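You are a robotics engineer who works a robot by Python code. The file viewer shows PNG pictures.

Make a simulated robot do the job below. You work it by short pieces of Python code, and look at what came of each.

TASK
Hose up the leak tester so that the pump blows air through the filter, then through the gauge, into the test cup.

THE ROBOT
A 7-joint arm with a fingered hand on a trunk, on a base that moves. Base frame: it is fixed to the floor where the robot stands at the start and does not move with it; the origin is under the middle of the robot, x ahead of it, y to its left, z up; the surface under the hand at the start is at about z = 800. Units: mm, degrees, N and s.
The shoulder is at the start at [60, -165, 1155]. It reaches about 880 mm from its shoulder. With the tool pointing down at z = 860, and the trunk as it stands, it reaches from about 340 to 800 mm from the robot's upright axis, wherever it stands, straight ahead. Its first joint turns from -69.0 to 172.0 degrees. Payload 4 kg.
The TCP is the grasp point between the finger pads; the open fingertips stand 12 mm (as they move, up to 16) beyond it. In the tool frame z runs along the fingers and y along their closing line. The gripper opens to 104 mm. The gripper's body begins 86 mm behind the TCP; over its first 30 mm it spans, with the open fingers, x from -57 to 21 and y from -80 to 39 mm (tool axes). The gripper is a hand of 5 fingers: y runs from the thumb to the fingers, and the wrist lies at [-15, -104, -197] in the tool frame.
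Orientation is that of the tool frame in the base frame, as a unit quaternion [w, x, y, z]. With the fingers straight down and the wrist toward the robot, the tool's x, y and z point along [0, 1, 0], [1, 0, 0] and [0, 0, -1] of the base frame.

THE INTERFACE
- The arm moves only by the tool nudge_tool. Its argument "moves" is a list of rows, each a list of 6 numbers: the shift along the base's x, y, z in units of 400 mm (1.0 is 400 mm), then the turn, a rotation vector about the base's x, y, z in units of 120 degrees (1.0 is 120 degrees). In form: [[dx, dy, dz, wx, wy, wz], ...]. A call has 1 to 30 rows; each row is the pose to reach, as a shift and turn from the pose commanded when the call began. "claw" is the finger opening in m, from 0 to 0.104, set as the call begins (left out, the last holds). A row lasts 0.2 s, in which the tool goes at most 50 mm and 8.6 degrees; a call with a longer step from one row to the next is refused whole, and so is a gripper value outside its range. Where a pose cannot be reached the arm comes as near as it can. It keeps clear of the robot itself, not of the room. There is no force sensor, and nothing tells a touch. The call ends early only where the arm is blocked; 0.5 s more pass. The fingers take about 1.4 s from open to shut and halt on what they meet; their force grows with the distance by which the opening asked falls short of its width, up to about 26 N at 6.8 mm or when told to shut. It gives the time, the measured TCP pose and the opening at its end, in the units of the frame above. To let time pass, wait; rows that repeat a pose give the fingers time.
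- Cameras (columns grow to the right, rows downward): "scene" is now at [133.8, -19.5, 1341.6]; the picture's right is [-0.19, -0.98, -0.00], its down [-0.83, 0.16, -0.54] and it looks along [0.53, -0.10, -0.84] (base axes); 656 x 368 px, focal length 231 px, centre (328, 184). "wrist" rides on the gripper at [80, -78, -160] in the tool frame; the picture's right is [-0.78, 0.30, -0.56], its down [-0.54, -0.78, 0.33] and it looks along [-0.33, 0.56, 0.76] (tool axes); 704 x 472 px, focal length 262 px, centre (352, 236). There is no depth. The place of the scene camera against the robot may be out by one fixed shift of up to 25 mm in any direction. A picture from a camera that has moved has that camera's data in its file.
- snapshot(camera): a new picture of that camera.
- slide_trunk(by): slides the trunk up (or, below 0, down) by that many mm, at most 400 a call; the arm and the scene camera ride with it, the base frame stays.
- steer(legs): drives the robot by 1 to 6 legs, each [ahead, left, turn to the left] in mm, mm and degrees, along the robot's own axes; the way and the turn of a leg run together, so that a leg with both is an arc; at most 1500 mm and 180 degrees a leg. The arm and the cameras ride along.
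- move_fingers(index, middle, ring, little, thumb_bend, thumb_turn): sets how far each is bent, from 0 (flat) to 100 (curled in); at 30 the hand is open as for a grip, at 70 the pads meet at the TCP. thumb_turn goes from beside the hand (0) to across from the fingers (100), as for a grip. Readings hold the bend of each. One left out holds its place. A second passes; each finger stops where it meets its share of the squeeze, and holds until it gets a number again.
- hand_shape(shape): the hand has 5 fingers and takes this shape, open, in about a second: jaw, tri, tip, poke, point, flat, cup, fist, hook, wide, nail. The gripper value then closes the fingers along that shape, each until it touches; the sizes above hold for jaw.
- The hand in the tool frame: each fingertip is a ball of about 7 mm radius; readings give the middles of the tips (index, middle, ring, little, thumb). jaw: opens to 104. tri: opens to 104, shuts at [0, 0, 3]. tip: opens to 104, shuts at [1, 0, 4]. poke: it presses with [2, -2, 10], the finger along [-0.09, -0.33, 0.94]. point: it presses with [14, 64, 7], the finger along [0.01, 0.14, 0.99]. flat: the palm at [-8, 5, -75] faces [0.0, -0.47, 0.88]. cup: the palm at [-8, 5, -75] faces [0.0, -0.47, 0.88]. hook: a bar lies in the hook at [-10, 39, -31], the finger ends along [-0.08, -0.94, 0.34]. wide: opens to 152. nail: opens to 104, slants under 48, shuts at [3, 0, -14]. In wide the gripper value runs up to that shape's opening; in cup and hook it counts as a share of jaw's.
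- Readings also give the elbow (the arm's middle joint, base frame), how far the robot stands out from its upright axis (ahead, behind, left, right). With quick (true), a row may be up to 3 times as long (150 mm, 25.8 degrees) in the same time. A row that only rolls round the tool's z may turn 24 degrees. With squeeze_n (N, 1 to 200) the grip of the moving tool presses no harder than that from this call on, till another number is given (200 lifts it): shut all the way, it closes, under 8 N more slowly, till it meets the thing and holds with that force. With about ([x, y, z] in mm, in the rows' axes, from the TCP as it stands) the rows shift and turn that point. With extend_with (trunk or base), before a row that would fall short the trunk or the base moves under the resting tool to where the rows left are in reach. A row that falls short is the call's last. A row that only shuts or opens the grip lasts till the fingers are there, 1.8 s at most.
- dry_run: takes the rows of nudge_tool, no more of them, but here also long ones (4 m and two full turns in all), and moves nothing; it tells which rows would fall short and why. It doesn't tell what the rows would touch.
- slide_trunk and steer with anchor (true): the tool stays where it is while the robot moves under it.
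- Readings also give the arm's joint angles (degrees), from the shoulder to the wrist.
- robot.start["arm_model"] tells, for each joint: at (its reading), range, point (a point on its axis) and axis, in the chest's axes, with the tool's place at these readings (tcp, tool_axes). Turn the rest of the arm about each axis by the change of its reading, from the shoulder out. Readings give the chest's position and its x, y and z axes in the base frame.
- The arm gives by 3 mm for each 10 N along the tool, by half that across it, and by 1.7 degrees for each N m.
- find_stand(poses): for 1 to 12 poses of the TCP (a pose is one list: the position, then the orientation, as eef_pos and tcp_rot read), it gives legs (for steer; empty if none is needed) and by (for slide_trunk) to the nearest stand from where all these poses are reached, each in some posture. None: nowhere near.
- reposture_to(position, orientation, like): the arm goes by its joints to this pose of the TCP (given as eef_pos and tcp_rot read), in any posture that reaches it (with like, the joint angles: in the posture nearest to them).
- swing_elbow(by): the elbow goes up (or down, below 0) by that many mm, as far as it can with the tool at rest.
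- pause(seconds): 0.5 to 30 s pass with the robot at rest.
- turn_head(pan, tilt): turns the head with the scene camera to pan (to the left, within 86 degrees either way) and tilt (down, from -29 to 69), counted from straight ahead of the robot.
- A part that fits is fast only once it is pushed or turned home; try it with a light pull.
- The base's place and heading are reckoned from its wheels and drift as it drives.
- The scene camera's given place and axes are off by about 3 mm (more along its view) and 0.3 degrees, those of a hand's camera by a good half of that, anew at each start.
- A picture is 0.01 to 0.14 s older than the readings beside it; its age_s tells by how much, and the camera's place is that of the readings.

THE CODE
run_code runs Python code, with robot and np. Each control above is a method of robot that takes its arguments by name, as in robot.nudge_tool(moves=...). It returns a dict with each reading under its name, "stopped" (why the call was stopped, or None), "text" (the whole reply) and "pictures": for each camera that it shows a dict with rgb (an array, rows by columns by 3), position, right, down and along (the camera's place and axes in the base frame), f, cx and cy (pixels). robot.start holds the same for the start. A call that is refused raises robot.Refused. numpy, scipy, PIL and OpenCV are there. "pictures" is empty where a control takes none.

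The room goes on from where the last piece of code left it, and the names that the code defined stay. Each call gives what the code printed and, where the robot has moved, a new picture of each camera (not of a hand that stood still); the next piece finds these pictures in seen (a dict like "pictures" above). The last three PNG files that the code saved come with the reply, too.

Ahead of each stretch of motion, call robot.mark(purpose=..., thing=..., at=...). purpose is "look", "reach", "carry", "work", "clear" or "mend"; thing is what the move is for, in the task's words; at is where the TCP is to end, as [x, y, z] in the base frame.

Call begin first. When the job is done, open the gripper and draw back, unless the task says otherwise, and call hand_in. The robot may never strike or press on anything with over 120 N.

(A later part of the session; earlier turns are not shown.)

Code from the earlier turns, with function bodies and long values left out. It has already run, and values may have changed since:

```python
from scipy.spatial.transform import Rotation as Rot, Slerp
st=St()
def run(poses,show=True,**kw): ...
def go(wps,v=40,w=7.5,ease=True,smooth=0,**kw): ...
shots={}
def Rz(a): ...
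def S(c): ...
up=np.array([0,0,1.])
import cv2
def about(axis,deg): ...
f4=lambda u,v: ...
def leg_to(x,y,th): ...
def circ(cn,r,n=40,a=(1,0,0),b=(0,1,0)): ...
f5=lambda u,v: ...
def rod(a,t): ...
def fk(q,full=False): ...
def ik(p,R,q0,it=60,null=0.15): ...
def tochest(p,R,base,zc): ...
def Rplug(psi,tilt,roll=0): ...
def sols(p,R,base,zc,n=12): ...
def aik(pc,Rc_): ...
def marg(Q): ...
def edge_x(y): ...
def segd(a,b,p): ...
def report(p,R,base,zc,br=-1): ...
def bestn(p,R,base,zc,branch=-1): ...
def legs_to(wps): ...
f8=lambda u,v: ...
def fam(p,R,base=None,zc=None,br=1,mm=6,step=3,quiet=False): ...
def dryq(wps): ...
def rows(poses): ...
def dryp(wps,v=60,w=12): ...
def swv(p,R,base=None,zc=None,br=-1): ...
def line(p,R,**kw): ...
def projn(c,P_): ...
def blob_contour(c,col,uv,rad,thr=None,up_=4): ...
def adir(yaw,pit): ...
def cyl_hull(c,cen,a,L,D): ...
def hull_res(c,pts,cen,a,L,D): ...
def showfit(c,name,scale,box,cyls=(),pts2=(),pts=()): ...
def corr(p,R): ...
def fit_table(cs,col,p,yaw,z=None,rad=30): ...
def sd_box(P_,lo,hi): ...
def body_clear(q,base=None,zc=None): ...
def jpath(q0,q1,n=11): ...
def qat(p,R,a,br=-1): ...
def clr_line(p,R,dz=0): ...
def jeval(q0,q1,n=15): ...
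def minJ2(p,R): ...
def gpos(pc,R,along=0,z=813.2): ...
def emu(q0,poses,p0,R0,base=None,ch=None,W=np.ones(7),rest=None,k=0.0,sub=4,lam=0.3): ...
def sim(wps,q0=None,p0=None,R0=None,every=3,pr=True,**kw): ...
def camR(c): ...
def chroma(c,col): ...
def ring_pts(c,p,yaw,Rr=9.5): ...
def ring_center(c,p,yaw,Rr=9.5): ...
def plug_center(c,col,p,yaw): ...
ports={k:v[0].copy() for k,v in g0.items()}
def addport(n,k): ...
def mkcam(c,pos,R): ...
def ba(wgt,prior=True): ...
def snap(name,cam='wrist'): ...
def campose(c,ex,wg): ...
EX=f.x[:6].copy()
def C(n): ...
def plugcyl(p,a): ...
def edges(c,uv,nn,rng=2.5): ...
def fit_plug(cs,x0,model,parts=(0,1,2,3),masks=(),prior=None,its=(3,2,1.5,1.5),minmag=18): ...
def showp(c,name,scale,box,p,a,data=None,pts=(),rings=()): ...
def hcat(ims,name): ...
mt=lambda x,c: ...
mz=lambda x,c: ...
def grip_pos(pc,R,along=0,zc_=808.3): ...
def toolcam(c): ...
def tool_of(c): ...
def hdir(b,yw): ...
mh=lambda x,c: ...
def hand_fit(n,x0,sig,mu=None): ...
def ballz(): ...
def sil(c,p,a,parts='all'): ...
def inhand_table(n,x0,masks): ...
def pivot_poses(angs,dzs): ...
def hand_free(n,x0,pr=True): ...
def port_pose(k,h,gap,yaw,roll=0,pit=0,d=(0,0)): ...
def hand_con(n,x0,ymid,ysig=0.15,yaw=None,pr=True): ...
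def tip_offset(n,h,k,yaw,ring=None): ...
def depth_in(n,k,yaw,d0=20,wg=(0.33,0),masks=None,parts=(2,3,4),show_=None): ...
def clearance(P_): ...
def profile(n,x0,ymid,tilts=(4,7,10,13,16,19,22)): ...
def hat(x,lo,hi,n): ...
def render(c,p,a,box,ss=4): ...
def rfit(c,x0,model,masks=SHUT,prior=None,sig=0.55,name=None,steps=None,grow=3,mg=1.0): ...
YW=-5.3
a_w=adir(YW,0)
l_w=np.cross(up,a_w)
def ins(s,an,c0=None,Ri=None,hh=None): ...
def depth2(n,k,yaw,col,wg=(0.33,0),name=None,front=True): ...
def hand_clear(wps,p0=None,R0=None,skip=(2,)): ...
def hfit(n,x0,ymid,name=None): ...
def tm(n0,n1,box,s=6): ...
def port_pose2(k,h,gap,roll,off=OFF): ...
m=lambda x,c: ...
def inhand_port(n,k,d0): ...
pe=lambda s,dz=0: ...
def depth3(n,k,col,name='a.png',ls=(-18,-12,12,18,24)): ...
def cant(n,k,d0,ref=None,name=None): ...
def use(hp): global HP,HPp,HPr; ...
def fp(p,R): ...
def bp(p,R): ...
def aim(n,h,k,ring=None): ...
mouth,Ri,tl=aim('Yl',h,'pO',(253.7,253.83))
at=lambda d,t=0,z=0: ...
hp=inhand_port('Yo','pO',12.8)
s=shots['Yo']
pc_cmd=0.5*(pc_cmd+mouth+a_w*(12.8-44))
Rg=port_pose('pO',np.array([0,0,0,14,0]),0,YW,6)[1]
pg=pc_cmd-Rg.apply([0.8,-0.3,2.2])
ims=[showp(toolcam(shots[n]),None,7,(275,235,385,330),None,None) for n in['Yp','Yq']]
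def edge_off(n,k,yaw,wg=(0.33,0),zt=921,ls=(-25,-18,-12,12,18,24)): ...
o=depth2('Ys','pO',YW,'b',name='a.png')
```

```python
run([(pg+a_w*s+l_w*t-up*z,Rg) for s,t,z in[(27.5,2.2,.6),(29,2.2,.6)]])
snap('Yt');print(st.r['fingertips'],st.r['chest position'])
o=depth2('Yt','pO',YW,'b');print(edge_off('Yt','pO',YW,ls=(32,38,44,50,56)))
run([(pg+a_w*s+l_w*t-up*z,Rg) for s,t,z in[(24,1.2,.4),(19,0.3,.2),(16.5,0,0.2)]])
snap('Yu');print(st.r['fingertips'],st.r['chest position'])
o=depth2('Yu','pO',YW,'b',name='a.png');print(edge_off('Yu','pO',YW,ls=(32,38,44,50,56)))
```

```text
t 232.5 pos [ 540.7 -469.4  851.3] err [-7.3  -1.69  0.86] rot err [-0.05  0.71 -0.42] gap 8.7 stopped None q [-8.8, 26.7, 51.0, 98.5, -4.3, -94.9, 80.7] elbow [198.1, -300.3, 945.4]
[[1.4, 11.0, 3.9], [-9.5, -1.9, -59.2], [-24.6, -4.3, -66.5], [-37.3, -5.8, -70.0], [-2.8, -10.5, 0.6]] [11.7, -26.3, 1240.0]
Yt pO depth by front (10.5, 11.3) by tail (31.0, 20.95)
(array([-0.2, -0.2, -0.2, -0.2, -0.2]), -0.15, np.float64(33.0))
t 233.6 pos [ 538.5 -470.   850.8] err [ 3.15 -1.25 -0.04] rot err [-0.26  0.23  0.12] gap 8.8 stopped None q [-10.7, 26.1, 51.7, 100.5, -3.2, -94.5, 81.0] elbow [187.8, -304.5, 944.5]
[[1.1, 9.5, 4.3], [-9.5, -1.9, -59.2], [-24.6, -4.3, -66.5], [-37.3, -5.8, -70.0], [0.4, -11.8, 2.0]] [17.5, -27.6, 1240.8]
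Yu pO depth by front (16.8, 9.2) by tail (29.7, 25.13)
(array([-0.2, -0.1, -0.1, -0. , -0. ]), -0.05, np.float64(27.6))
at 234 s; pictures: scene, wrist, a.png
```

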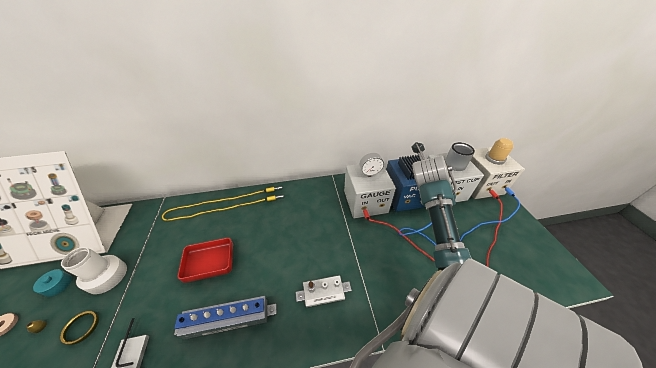

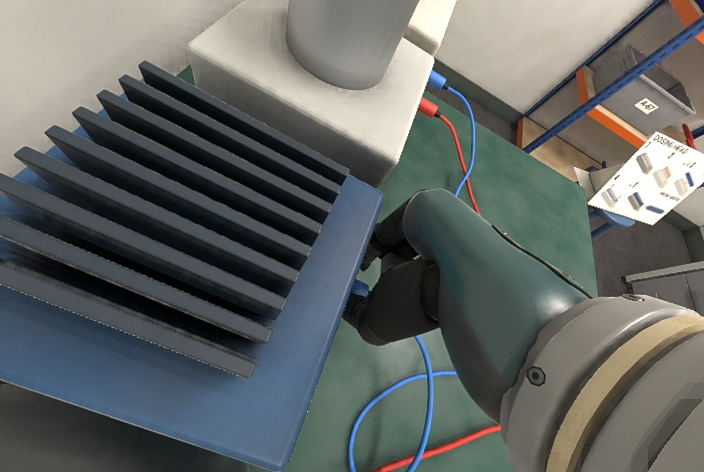

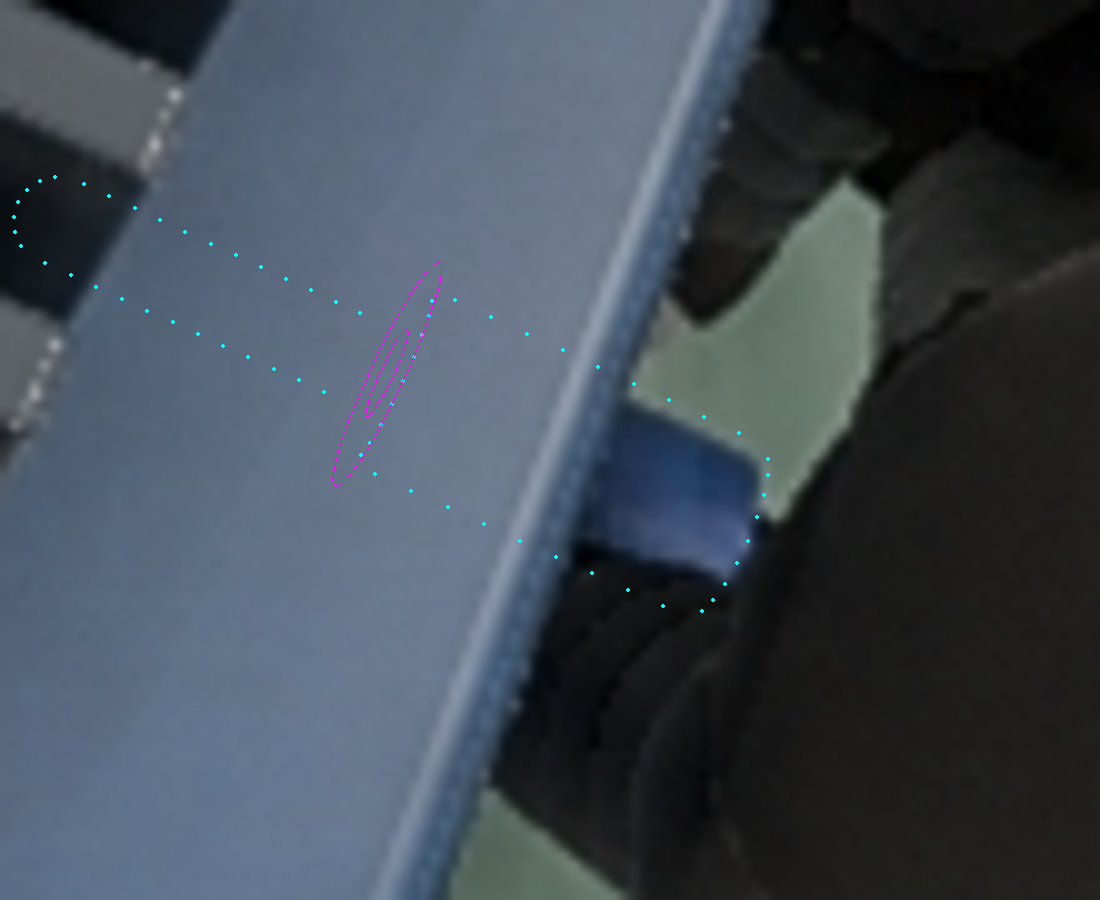

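```python
pn=pg+a_w*19.5+l_w*0.3
def grip_port(k,d,tilt=15,roll=6,hp=(3.0,-0.3,2.2),dz=-0.5,off=(1.2,-0.7,0.7)):
    R=port_pose(k,np.array([0,0,0,tilt,0]),0,YW,roll)[1]
    return ports[k]+a_w*(d-44)+dz*up-np.array(off)-R.apply(hp),R
pq,Rq=grip_port('fI',19.8,15,6,off=(1.4,-0.7,0.6))
print(pq,dryp([(pq,Rq),(pq+a_w*24+l_w*4,Rq)]))
wps=[(pn+Rg.apply([0,0,-32])-a_w*6,Rg),([485,-600,897],Rq),(pq+Rq.apply([0,0,-42])-a_w*4,Rq),(pq+Rq.apply([0,0,-14]),Rq),(pq,Rq)]
hand_clear(wps,p0=pn);sim(wps+[(pq+a_w*14,Rq)]);hand_clear([(pq+a_w*13,Rq)],p0=pq,R0=Rq)
robot.mark(purpose='clear',thing='blue hose plug in pump OUT',at=[float(v) for v in wps[0][0]])
run([(pn,Rg)]*4,claw=0.024)
robot.mark(purpose='mend',thing='blue hose plug in filter IN, not yet home',at=[float(v) for v in pq])
go(wps[:3],v=38,smooth=0.6);go(wps[3:],v=15)
snap('Yv');snap('Yvs','scene');print(st.r['fingertips'])
d=depth3('Yv','fI','b');hp=inhand_port('Yv','fI',d);cant('Yv','fI',d,'fO')
```

```text
[ 495.05 -763.27  849.91] 6 rows: every row is in reach
hand clear: boxes 1 (part (10, 55, -45) at [ 536 -469  857]); tops 21 (part (80, -78, -160) at [ 495 -763  850])
11 rows; end [-14  58  73  32  14 -56  54] min margin 18 joint 6 row 1 arm clear 76 body -1 [1, 0] min|J6| 56 maxJ2 58
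hand clear: boxes -1 (part (4, 35, -15) at [ 508 -764  850]); tops 13 (part (80, -78, -160) at [ 508 -764  850])
t 234.9 pos [ 540.  -469.8  850.8] err [ 1.63 -1.07 -0.24] rot err [-0.25  0.24  0.  ] gap 25.5 stopped None q [-10.3, 26.4, 51.5, 100.0, -3.3, -94.6, 81.0] elbow [190.7, -301.4, 947.4]
t 237.9 pos [ 480.9 -768.   890.9] err [ 1.05 -1.88  0.64] rot err [-0.2   0.31  0.06] gap 25.1 stopped None q [-20.9, 53.4, 81.2, 47.8, 14.2, -66.4, 51.9] elbow [226.6, -418.6, 1067.2]
t 239.8 pos [ 495.8 -762.7  849.5] err [ 0.75  0.57 -0.41] rot err [-0.1  -0.04  0.06] gap 25.1 stopped None q [-16.3, 54.3, 76.4, 40.0, 13.0, -59.3, 53.2] elbow [246.0, -410.3, 1063.4]
[[-0.5, 18.6, 5.0], [-8.4, -3.8, -46.8], [-25.5, -6.7, -56.1], [-35.7, -8.0, -61.4], [-0.2, -20.1, 3.0]]
Yv fI depth by front (19.8, 26.93) by tail (19.5, 30.03)
  edge (array([-0.4, -0.4, -0.4, -0.3, -0.4]), -0.35, np.float64(9.0)) -> depth 19.8
Yv depth, side [19.9   0.91] 0.48 in hand [ 3.67 -0.39  2.28]
Yv fI: side at mouth 0.83 at body 1.22 yaw -0.9 rms 0.38 | ref [19.89  0.91] 0.33
at 240 s; pictures: scene, wrist, a.png
```

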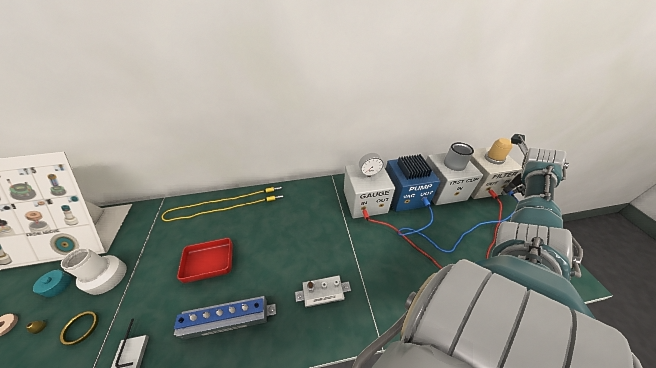

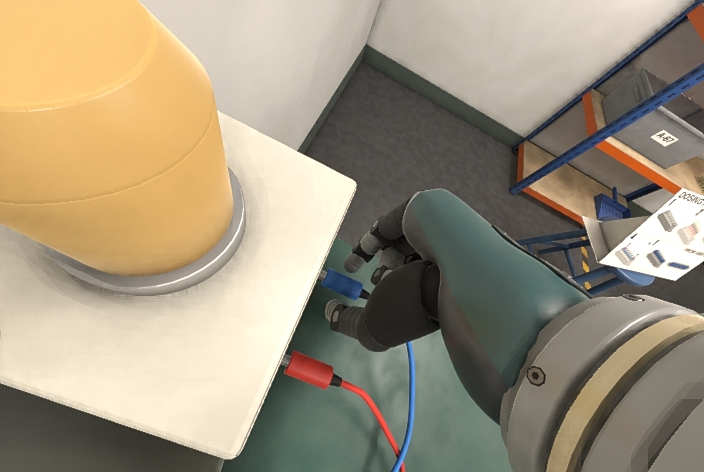

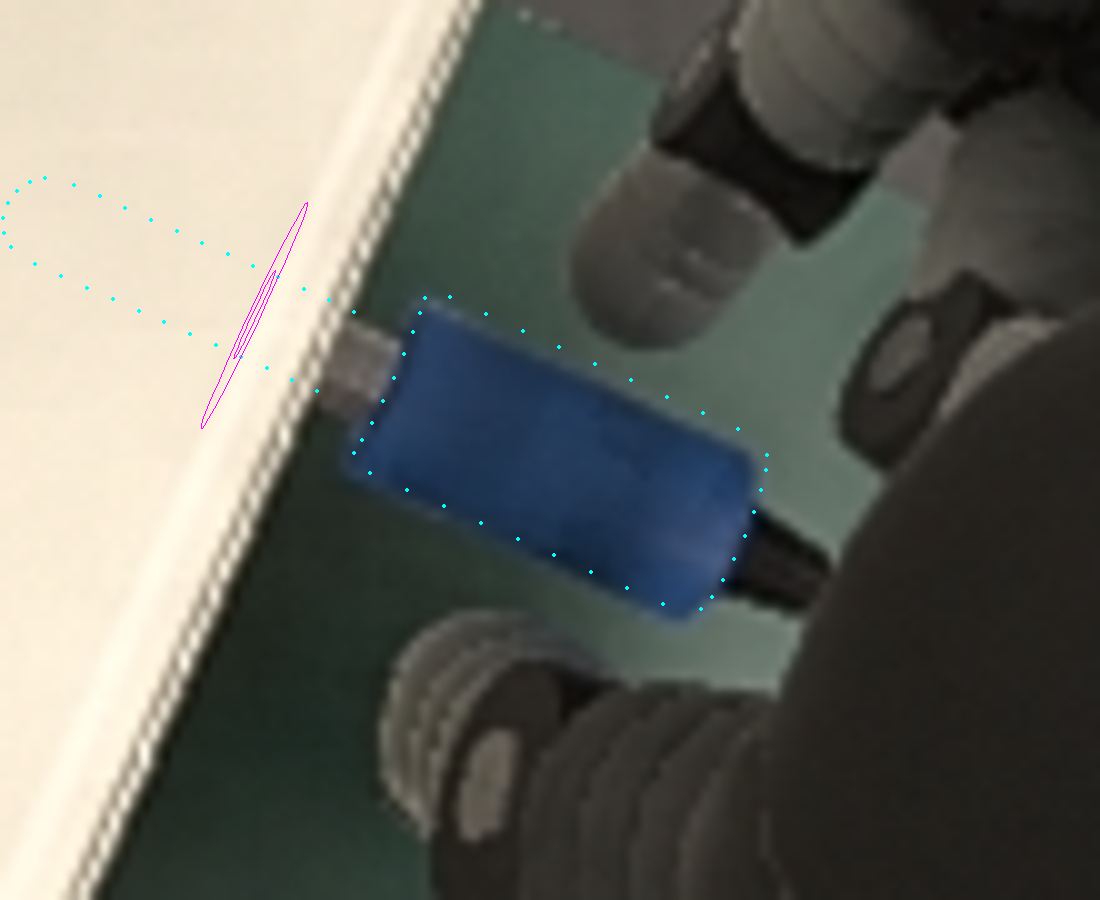

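```python
pg,Rg=pq,Rq
P=lambda s,t=0,z=0:(pg+a_w*s+l_w*t+up*z,Rg)
run([P(0)],claw=0,squeeze_n=26)
robot.mark(purpose='work',thing='blue hose plug home into filter IN',at=[float(v) for v in pg+a_w*10])
run([P(3,.7,.2),P(6,1.5,.4),P(8.5,2,.5),P(9.5,2,1.8),P(10,3.2,.5),P(10.5,2,-1.0),P(11,0.9,.5),P(11.5,2,.5)])
snap('Yw');print(st.r['fingertips'],st.r['chest position'])
d=depth3('Yw','fI','b');cant('Yw','fI',d,'fO')
```

```text
t 241.5 pos [ 496.5 -763.9  849.8] err [ 1.45 -0.63 -0.11] rot err [-0.1   0.07  0.06] gap 8.1 stopped None q [-16.2, 54.3, 76.3, 39.7, 13.0, -59.1, 53.2] elbow [246.0, -410.4, 1066.2]
t 243.3 pos [ 501.2 -762.5  844.6] err [-5.49 -0.16 -5.81] rot err [ 0.44  0.52 -0.31] gap 8.1 stopped None q [-14.4, 55.6, 74.5, 36.8, 12.3, -58.2, 53.7] elbow [251.5, -411.8, 1069.5]
[[1.0, 7.1, 3.0], [-8.3, -3.4, -58.2], [-24.7, -3.9, -64.9], [-37.0, -4.6, -70.2], [-1.8, -8.4, 1.1]] [15.6, -29.3, 1240.8]
Yw fI depth by front (18.6, 36.63) by tail (19.4, 25.48)
  edge (array([-0.8, -0.9, -0.6, -0.9, -0.9]), -0.85, np.float64(16.2)) -> depth 19.7
Yw fI: side at mouth 0.52 at body 0.83 yaw -0.7 rms 0.03 | ref [19.31  1.64] 0.38
at 243 s; pictures: scene, wrist, a.png
```

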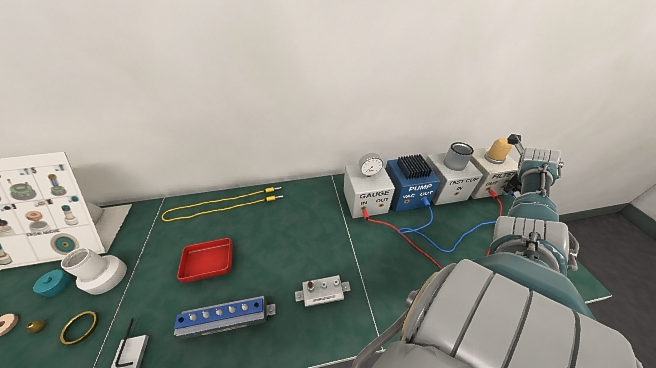

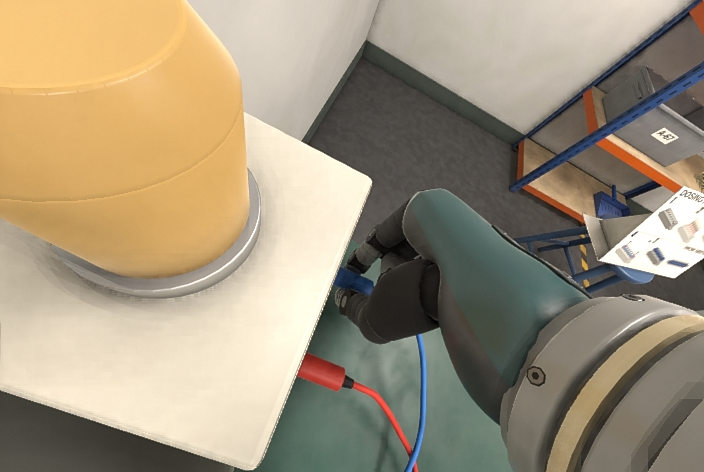

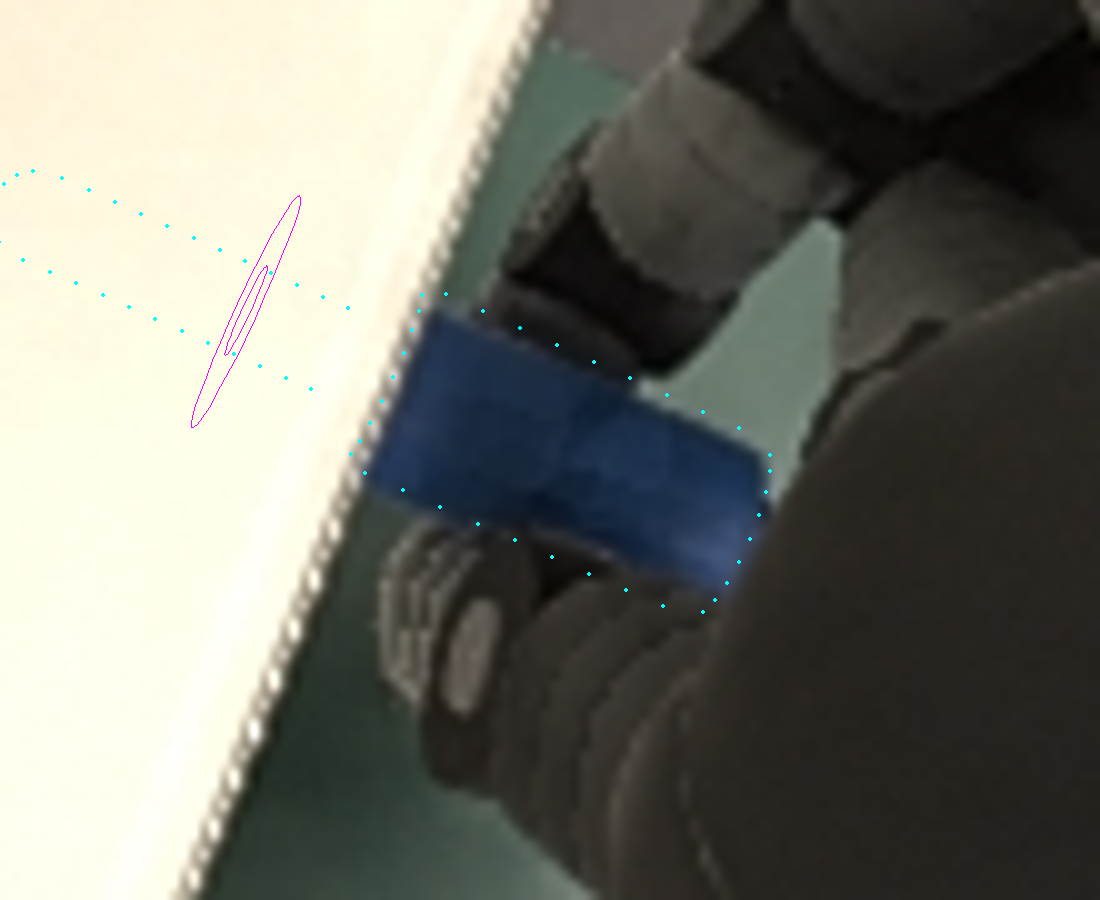

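```python
robot.mark(purpose='mend',thing='blue hose plug in filter IN, fingers behind it',at=[float(v) for v in pg-a_w*19])
run([P(7,1.2,-2),P(4.5,0.5,-3),P(4.5,0.5,-2),P(3,0.3,-1),P(1,0,0)],claw=0.021)
def tail_pose(k,d,yaw=-10,tilt=15,roll=6,off=(1.2,-0.7,0.2),back=8.5,dz=-0.3):
    R=Rz(yaw)*port_pose(k,np.array([0,0,0,tilt,0]),0,YW,roll)[1]
    return ports[k]+a_w*(d-58-back)+dz*up-np.array(off)-R.apply([0.3,-0.6,3.3]),R
pt,Rt=tail_pose('fI',19.8,off=(1.2,-0.9,0.2));print(pt-pg,dryp([(pt,Rt),(pt+a_w*30+l_w*4,Rt)]))
hand_clear([(pt+a_w*18,Rt)],p0=pt,R0=Rt)
go([(pt,Rt)],v=9,w=4)
run([(pt,Rt)],claw=0,squeeze_n=10)
snap('Yx');print(st.r['fingertips'],st.r['chest position'])
d=depth3('Yx','fI','b');cant('Yx','fI',d,'fO')
showp(C('Yx'),'b.png',8,(275,230,395,330),None,None)
```

```text
t 244.8 pos [ 496.8 -764.9  850.4] err [ 0.75 -1.54  0.49] rot err [-0.1   0.07  0.06] gap 24.3 stopped None q [-16.0, 54.6, 76.2, 39.2, 13.0, -58.8, 53.1] elbow [247.7, -412.1, 1064.2]
[-20.06   1.81   2.32] 2 rows: every row is in reach
hand clear: boxes 12 (part (0, -20, 3) at [ 493 -763  852]); tops 18 (part (80, -78, -160) at [ 493 -763  852])
t 246.1 pos [ 474.9 -763.2  852.9] err [-0.09 -1.74  0.67] rot err [-0.13  0.04  0.06] gap 23.0 stopped None q [-17.1, 51.3, 77.2, 45.9, 7.2, -65.2, 64.6] elbow [231.6, -407.7, 1050.5]
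t 247.8 pos [ 474.9 -763.2  853. ] err [-0.09 -1.74  0.77] rot err [-0.03  0.02  0.19] gap 0.4 stopped None q [-17.2, 51.4, 77.2, 45.9, 7.3, -65.2, 64.6] elbow [231.6, -407.7, 1050.5]
[[2.1, 5.5, 3.9], [-8.9, -3.8, -51.1], [-25.4, -6.5, -59.1], [-36.2, -8.6, -64.8], [-0.3, -9.6, 2.7]] [16.1, -28.8, 1241.7]
Yx fI depth by front (19.6, 52.69) by tail (19.7, 27.11)
  edge (array([-0.8, -0.9, -1.5, -0.6, -1.4]), -0.85, np.float64(-2.3)) -> depth 20.3
Yx fI: side at mouth 0.36 at body 0.74 yaw -0.9 rms 0.25 | ref [19.46  0.81] 0.16
at 248 s; pictures: scene, wrist, a.png, b.png
```

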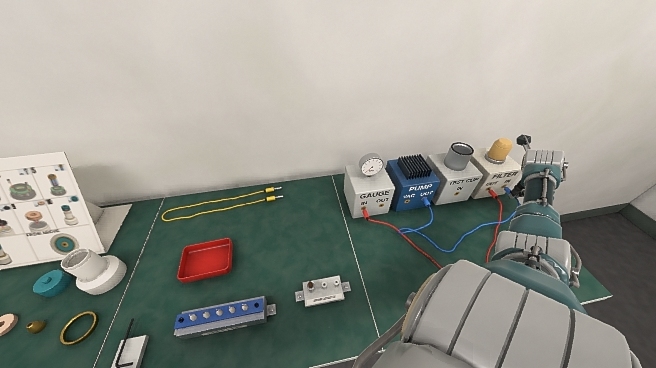

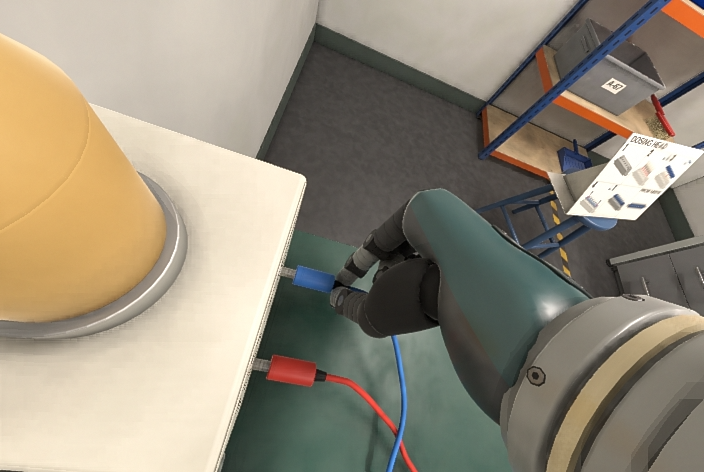

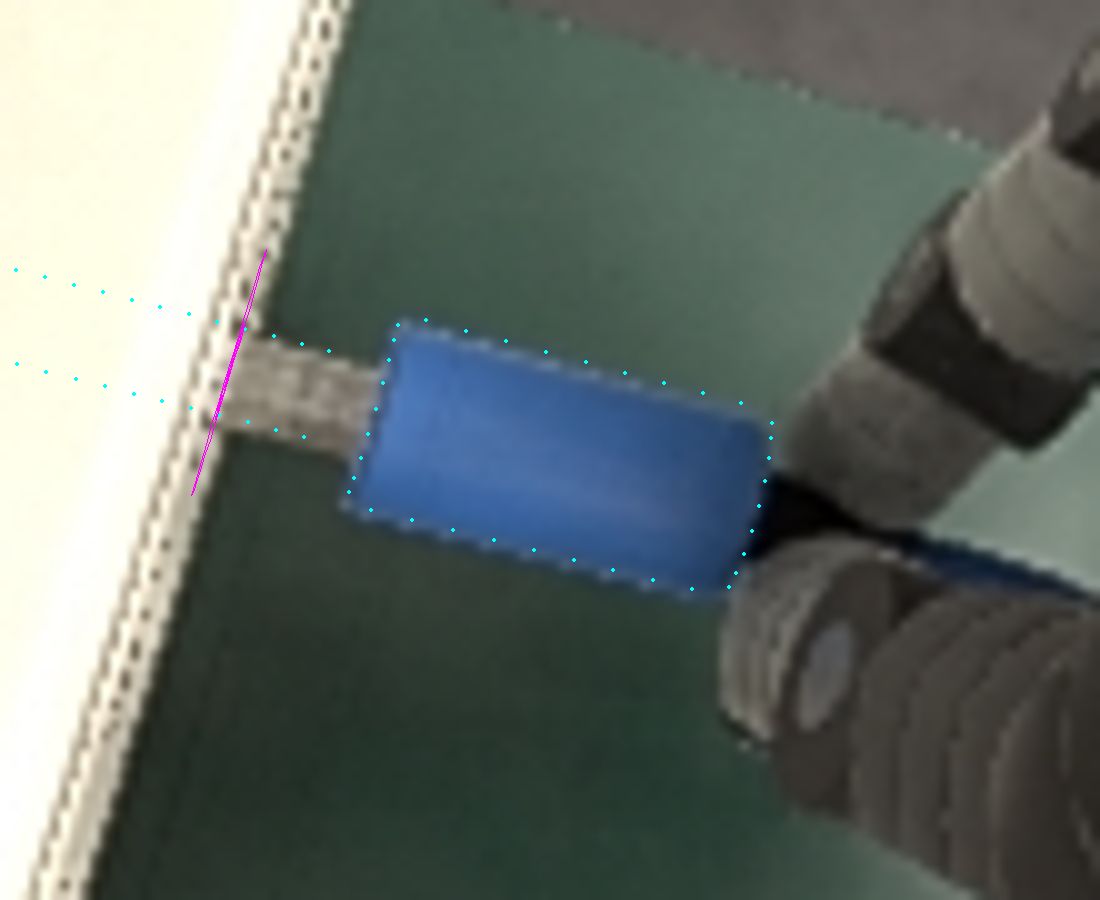

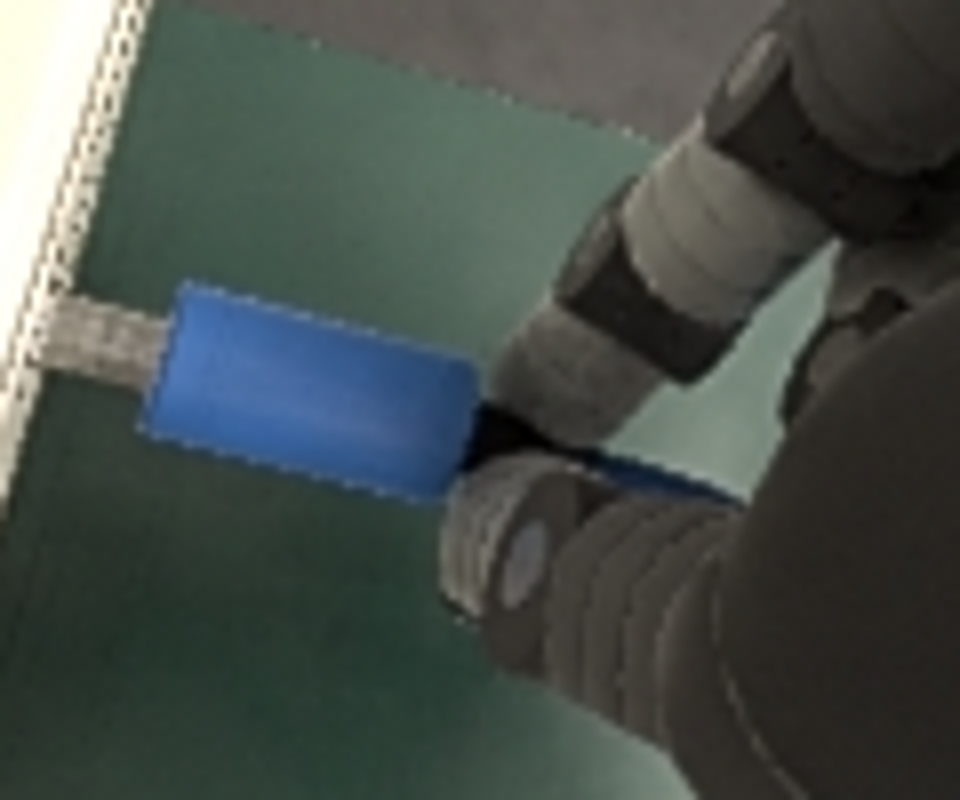

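```python
pg,Rg=pt,Rt
robot.mark(purpose='work',thing='blue hose plug home into filter IN',at=[float(v) for v in pg+a_w*15])
run([P(3,0.2),P(7,0.8),P(10,1.4),P(13,2.0),P(15,2.4)])
snap('Yy');print(st.r['fingertips'],st.r['chest position'])
d=depth3('Yy','fI','b');cant('Yy','fI',d,'fO')
showp(C('Yy'),'b.png',8,(275,230,395,330),None,None)
```

```text
t 249.3 pos [ 484.1 -762.   852.3] err [-6.05 -1.54  0.07] rot err [ 0.22  0.45 -0.36] gap 0.0 stopped None q [-14.9, 53.3, 74.8, 42.5, 6.2, -64.5, 65.7] elbow [246.1, -409.9, 1058.8]
[[6.5, 6.6, 4.6], [-8.9, -3.4, -58.3], [-25.4, -5.0, -66.5], [-37.3, -5.8, -70.4], [-1.7, -8.0, 2.9]] [12.6, -28.6, 1241.4]
Yy fI depth by front (24.5, 56.48) by tail (26.4, 25.13)
  edge (array([-0.6, -0.6, -0.5, -0.5, -0.5]), -0.5, np.float64(8.3)) -> depth 25.8
Yy fI: side at mouth 0.42 at body 0.73 yaw -1.0 rms 0.34 | ref [19.76  0.6 ] 0.33
at 249 s; pictures: scene, wrist, a.png, b.png
```

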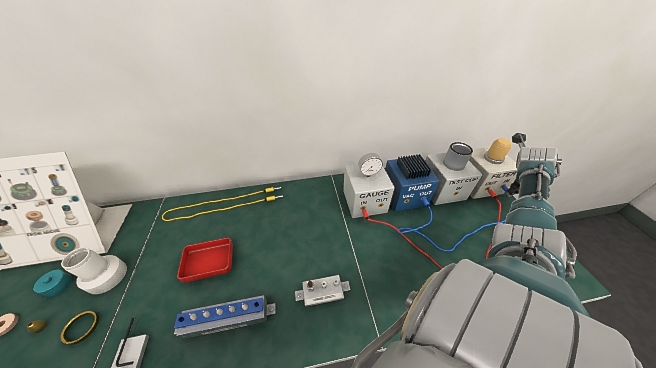

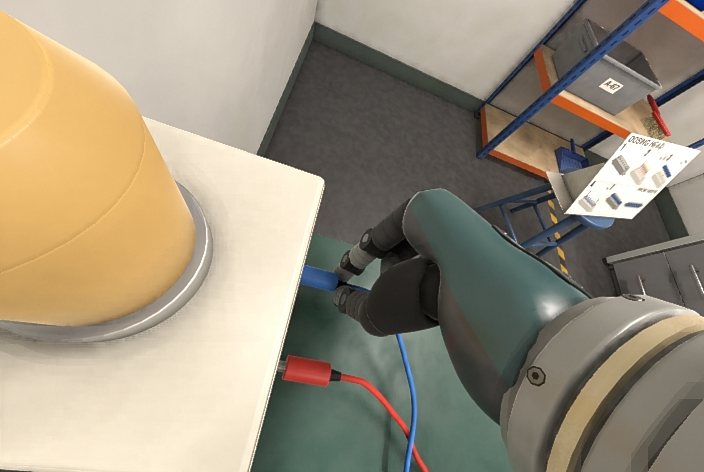

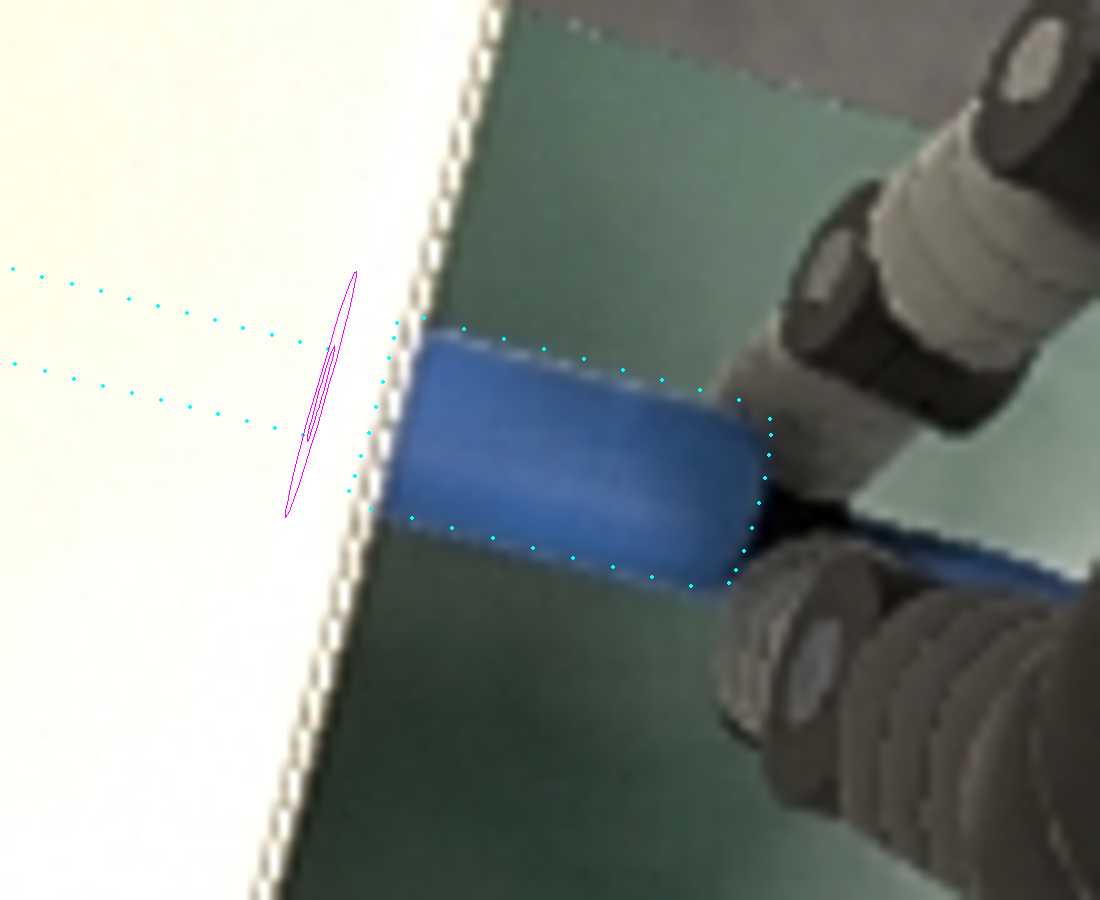

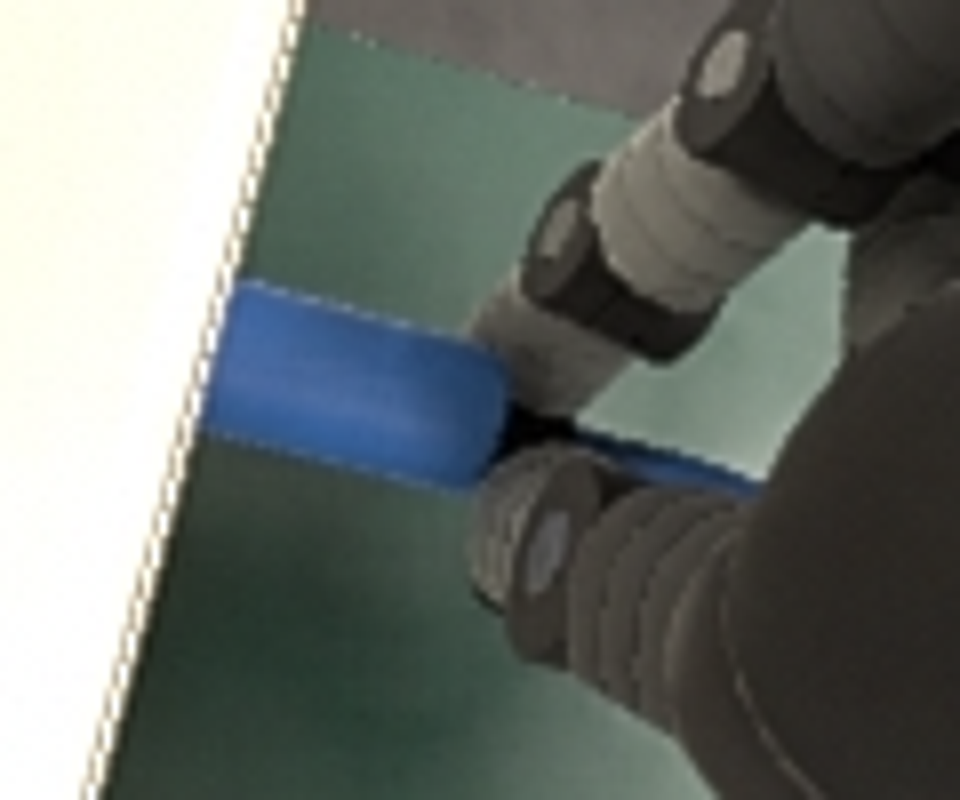

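```python
run([P(17.5,2.5),P(20,2.7),P(22.5,3.0)])
snap('Yz');print(st.r['fingertips'],st.r['chest position'])
o=depth2('Yz','fI',YW,'b',name='a.png');print(edge_off('Yz','fI',YW,ls=(-18,-12,12,18,24)));cant('Yz','fI',o[4][0],'fO')
```

```text
t 250.1 pos [ 488.6 -762.3  851.5] err [-9.08 -1.75 -0.73] rot err [ 0.27  0.68 -0.47] gap 0.0 stopped None q [-13.7, 54.6, 73.6, 40.2, 5.8, -63.8, 66.1] elbow [252.8, -408.4, 1065.6]
[[6.5, 6.6, 4.6], [-8.9, -3.4, -58.3], [-25.4, -5.0, -66.5], [-37.3, -5.8, -70.4], [-2.8, -7.4, 1.8]] [12.8, -27.6, 1242.0]
Yz fI depth by front (21.2, 49.28) by tail (29.6, 22.84)
(array([-0.9, -0.8, -0.7, -0.7, -0.7]), -0.7, np.float64(13.1))
Yz fI: side at mouth -0.17 at body 0.11 yaw -1.1 rms 0.45 | ref [19.41 -0.11] 0.37
at 250 s; pictures: scene, wrist, a.png
```

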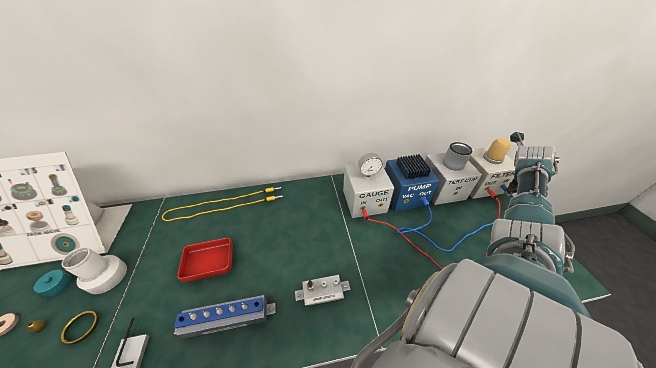

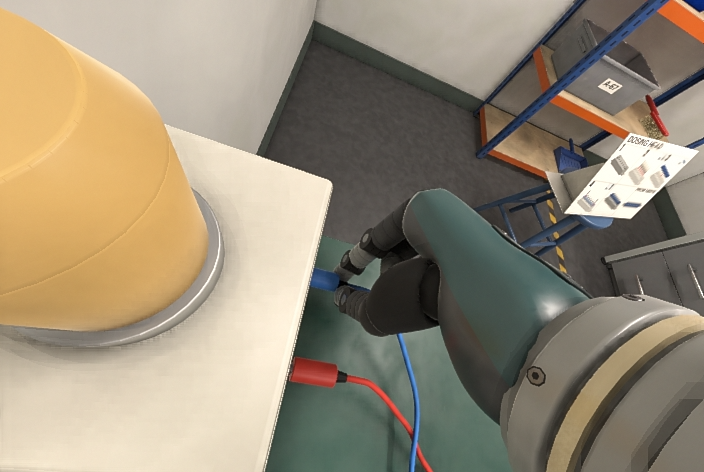

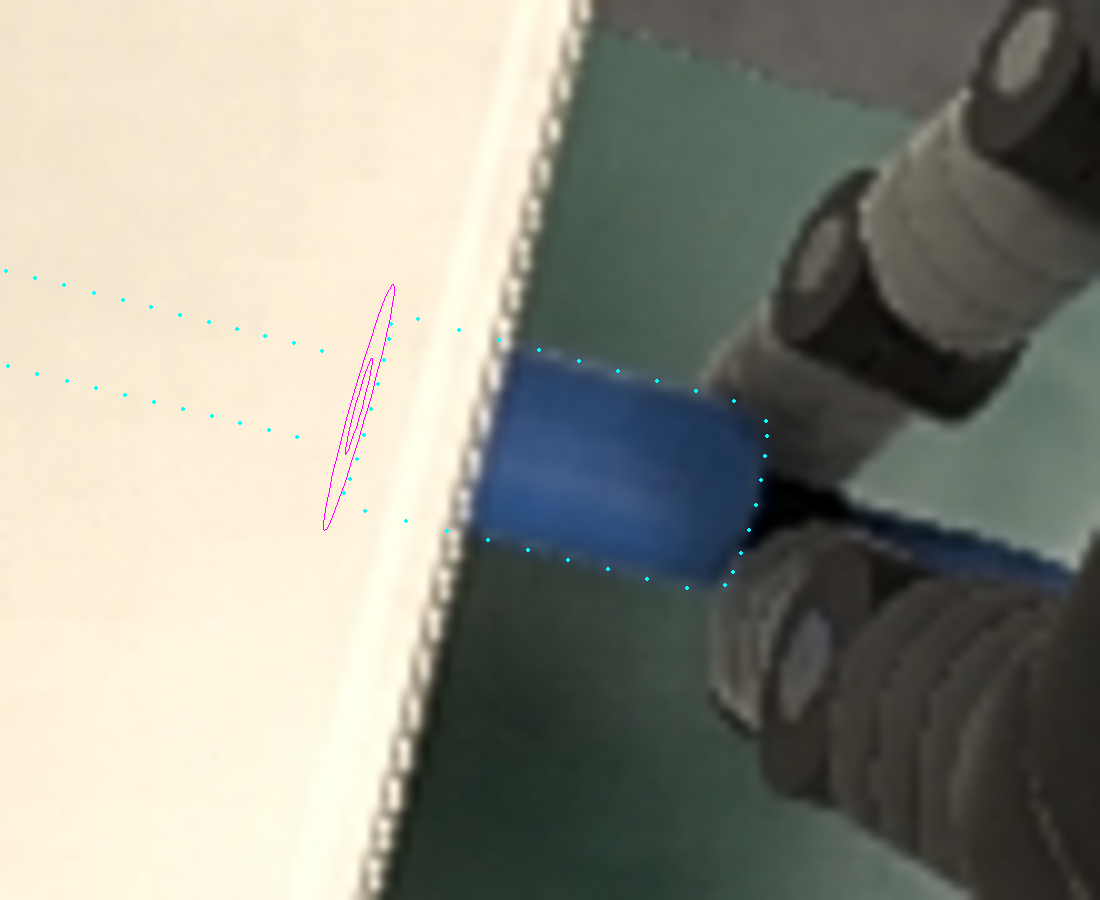

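```python
pt,Rt=tail_pose('fO',19.6,yaw=-8,off=(0.8,-0.8,0.4))
robot.mark(purpose='mend',thing='red hose plug in filter OUT, not yet home',at=[float(v) for v in pt])
run([P(16,1.5),P(11.5,0.5)])
run([P(11,0.4),P(10,0.3),P(9,0.3,2)],claw=0.018)
wps=[(P(5,2,24)[0],Rg),(pt+[-2,-3,25],Rt),(pt,Rt)]
hand_clear(wps);go(wps,v=18,smooth=0.8)
run([(pt,Rt)],claw=0,squeeze_n=10)
snap('Za');print(st.r['fingertips'],st.r['chest position'])
d=depth3('Za','fO','r',None);cant('Za','fO',d);depth2('Za','fI',YW,'b')
showp(C('Za'),'b.png',7,(265,170,395,330),None,None)
```

```text
t 250.7 pos [ 487.6 -762.7  852.6] err [ 1.11 -0.68  0.37] rot err [ 0.03  0.25 -0.03] gap 0.0 stopped None q [-15.2, 53.3, 75.3, 42.5, 6.5, -64.2, 65.4] elbow [246.4, -408.2, 1058.5]
t 252.4 pos [ 483.3 -763.7  854.8] err [-0.68 -1.71  0.57] rot err [-0.01  0.    0.06] gap 21.0 stopped None q [-15.8, 52.8, 76.0, 43.7, 6.8, -64.6, 64.9] elbow [242.7, -405.1, 1055.9]
hand clear: boxes 23 (part (0, -20, 3) at [ 483 -761  860]); tops 31 (part (80, -78, -160) at [ 483 -761  860])
t 254.9 pos [ 482.4 -702.7  852.1] err [ 1.51 -0.78  0.07] rot err [-0.07  0.06  0.16] gap 21.0 stopped None q [-17.5, 41.9, 74.0, 65.2, 6.2, -73.9, 68.1] elbow [204.6, -383.3, 1012.4]
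t 256.6 pos [ 482.6 -702.3  852.5] err [ 1.71 -0.38  0.47] rot err [-0.31 -0.02  0.13] gap 1.1 stopped None q [-17.4, 41.9, 74.0, 65.3, 6.2, -73.9, 68.1] elbow [204.6, -383.3, 1012.4]
[[0.3, 8.6, 3.6], [-9.5, -3.7, -52.0], [-25.1, -7.2, -60.3], [-36.8, -8.1, -67.0], [0.3, -9.1, 2.6]] [16.1, -28.2, 1241.4]
Za fO depth by front (18.8, 60.6) by tail (19.1, 31.66)
  edge (array([-1.3, -1.9, -2.2, -2.2, -2.3]), -2.15, np.float64(-3.4)) -> depth 20.9
Za fO: side at mouth 0.50 at body 0.64 yaw -0.3 rms 0.41
Za fI depth by front (29.5, 46.29) by tail (28.9, 53.96)
at 257 s; pictures: scene, wrist, b.png
```

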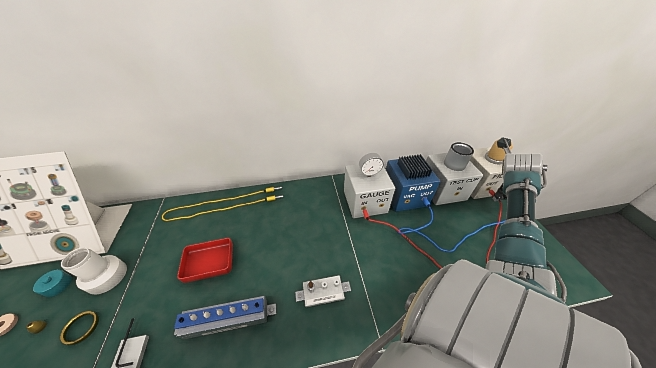

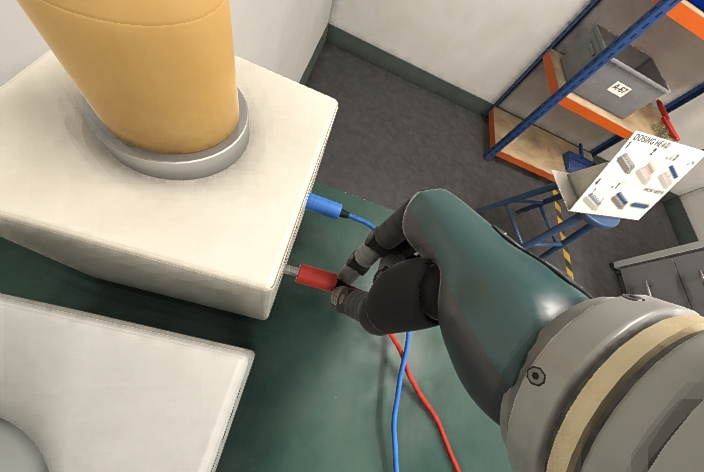

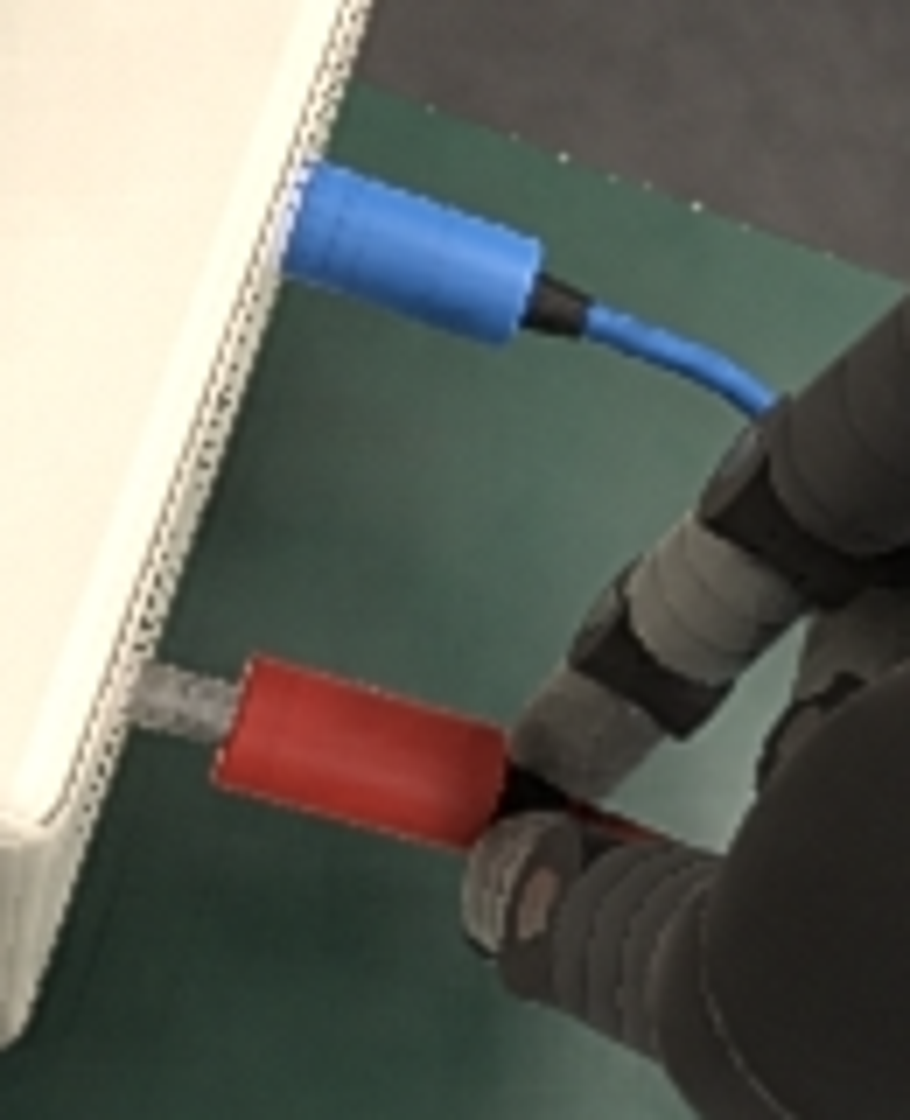

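```python
pg,Rg=pt,Rt
robot.mark(purpose='work',thing='red hose plug home into filter OUT',at=[float(v) for v in pg+a_w*14])
run([P(3,0.2),P(7,0.8),P(10,1.3),P(13,1.8),P(15.5,2.1),P(18,2.2)])
snap('Zb');print(st.r['fingertips'],st.r['chest position'])
o=depth2('Zb','fO',YW,'r',name='a.png');print(edge_off('Zb','fO',YW,ls=(-18,-12,12,18,24)));cant('Zb','fO',o[4][0]);depth2('Zb','fI',YW,'b')
```

```text
t 258.1 pos [ 488.4 -703.8  852.2] err [-10.62  -2.41   0.17] rot err [ 0.01  0.89 -0.5 ] gap 1.1 stopped None q [-15.5, 43.9, 71.9, 61.9, 5.0, -74.0, 69.1] elbow [215.0, -382.4, 1015.6]
[[2.0, 7.2, 4.0], [-8.7, -2.6, -58.8], [-25.5, -3.6, -65.4], [-35.7, -5.5, -71.0], [-4.6, -6.8, 1.6]] [10.9, -25.8, 1240.8]
Zb fO depth by front (20.1, 53.03) by tail (20.2, 29.66)
(array([-0.3, -0.3, -0.1, -0. ,  0. ]), -0.1, np.float64(6.6))
Zb fO: side at mouth 0.57 at body 0.22 yaw 0.8 rms 0.33
Zb fI depth by front (26.1, 67.14) by tail (29.7, 55.43)
at 258 s; pictures: scene, wrist, a.png
```

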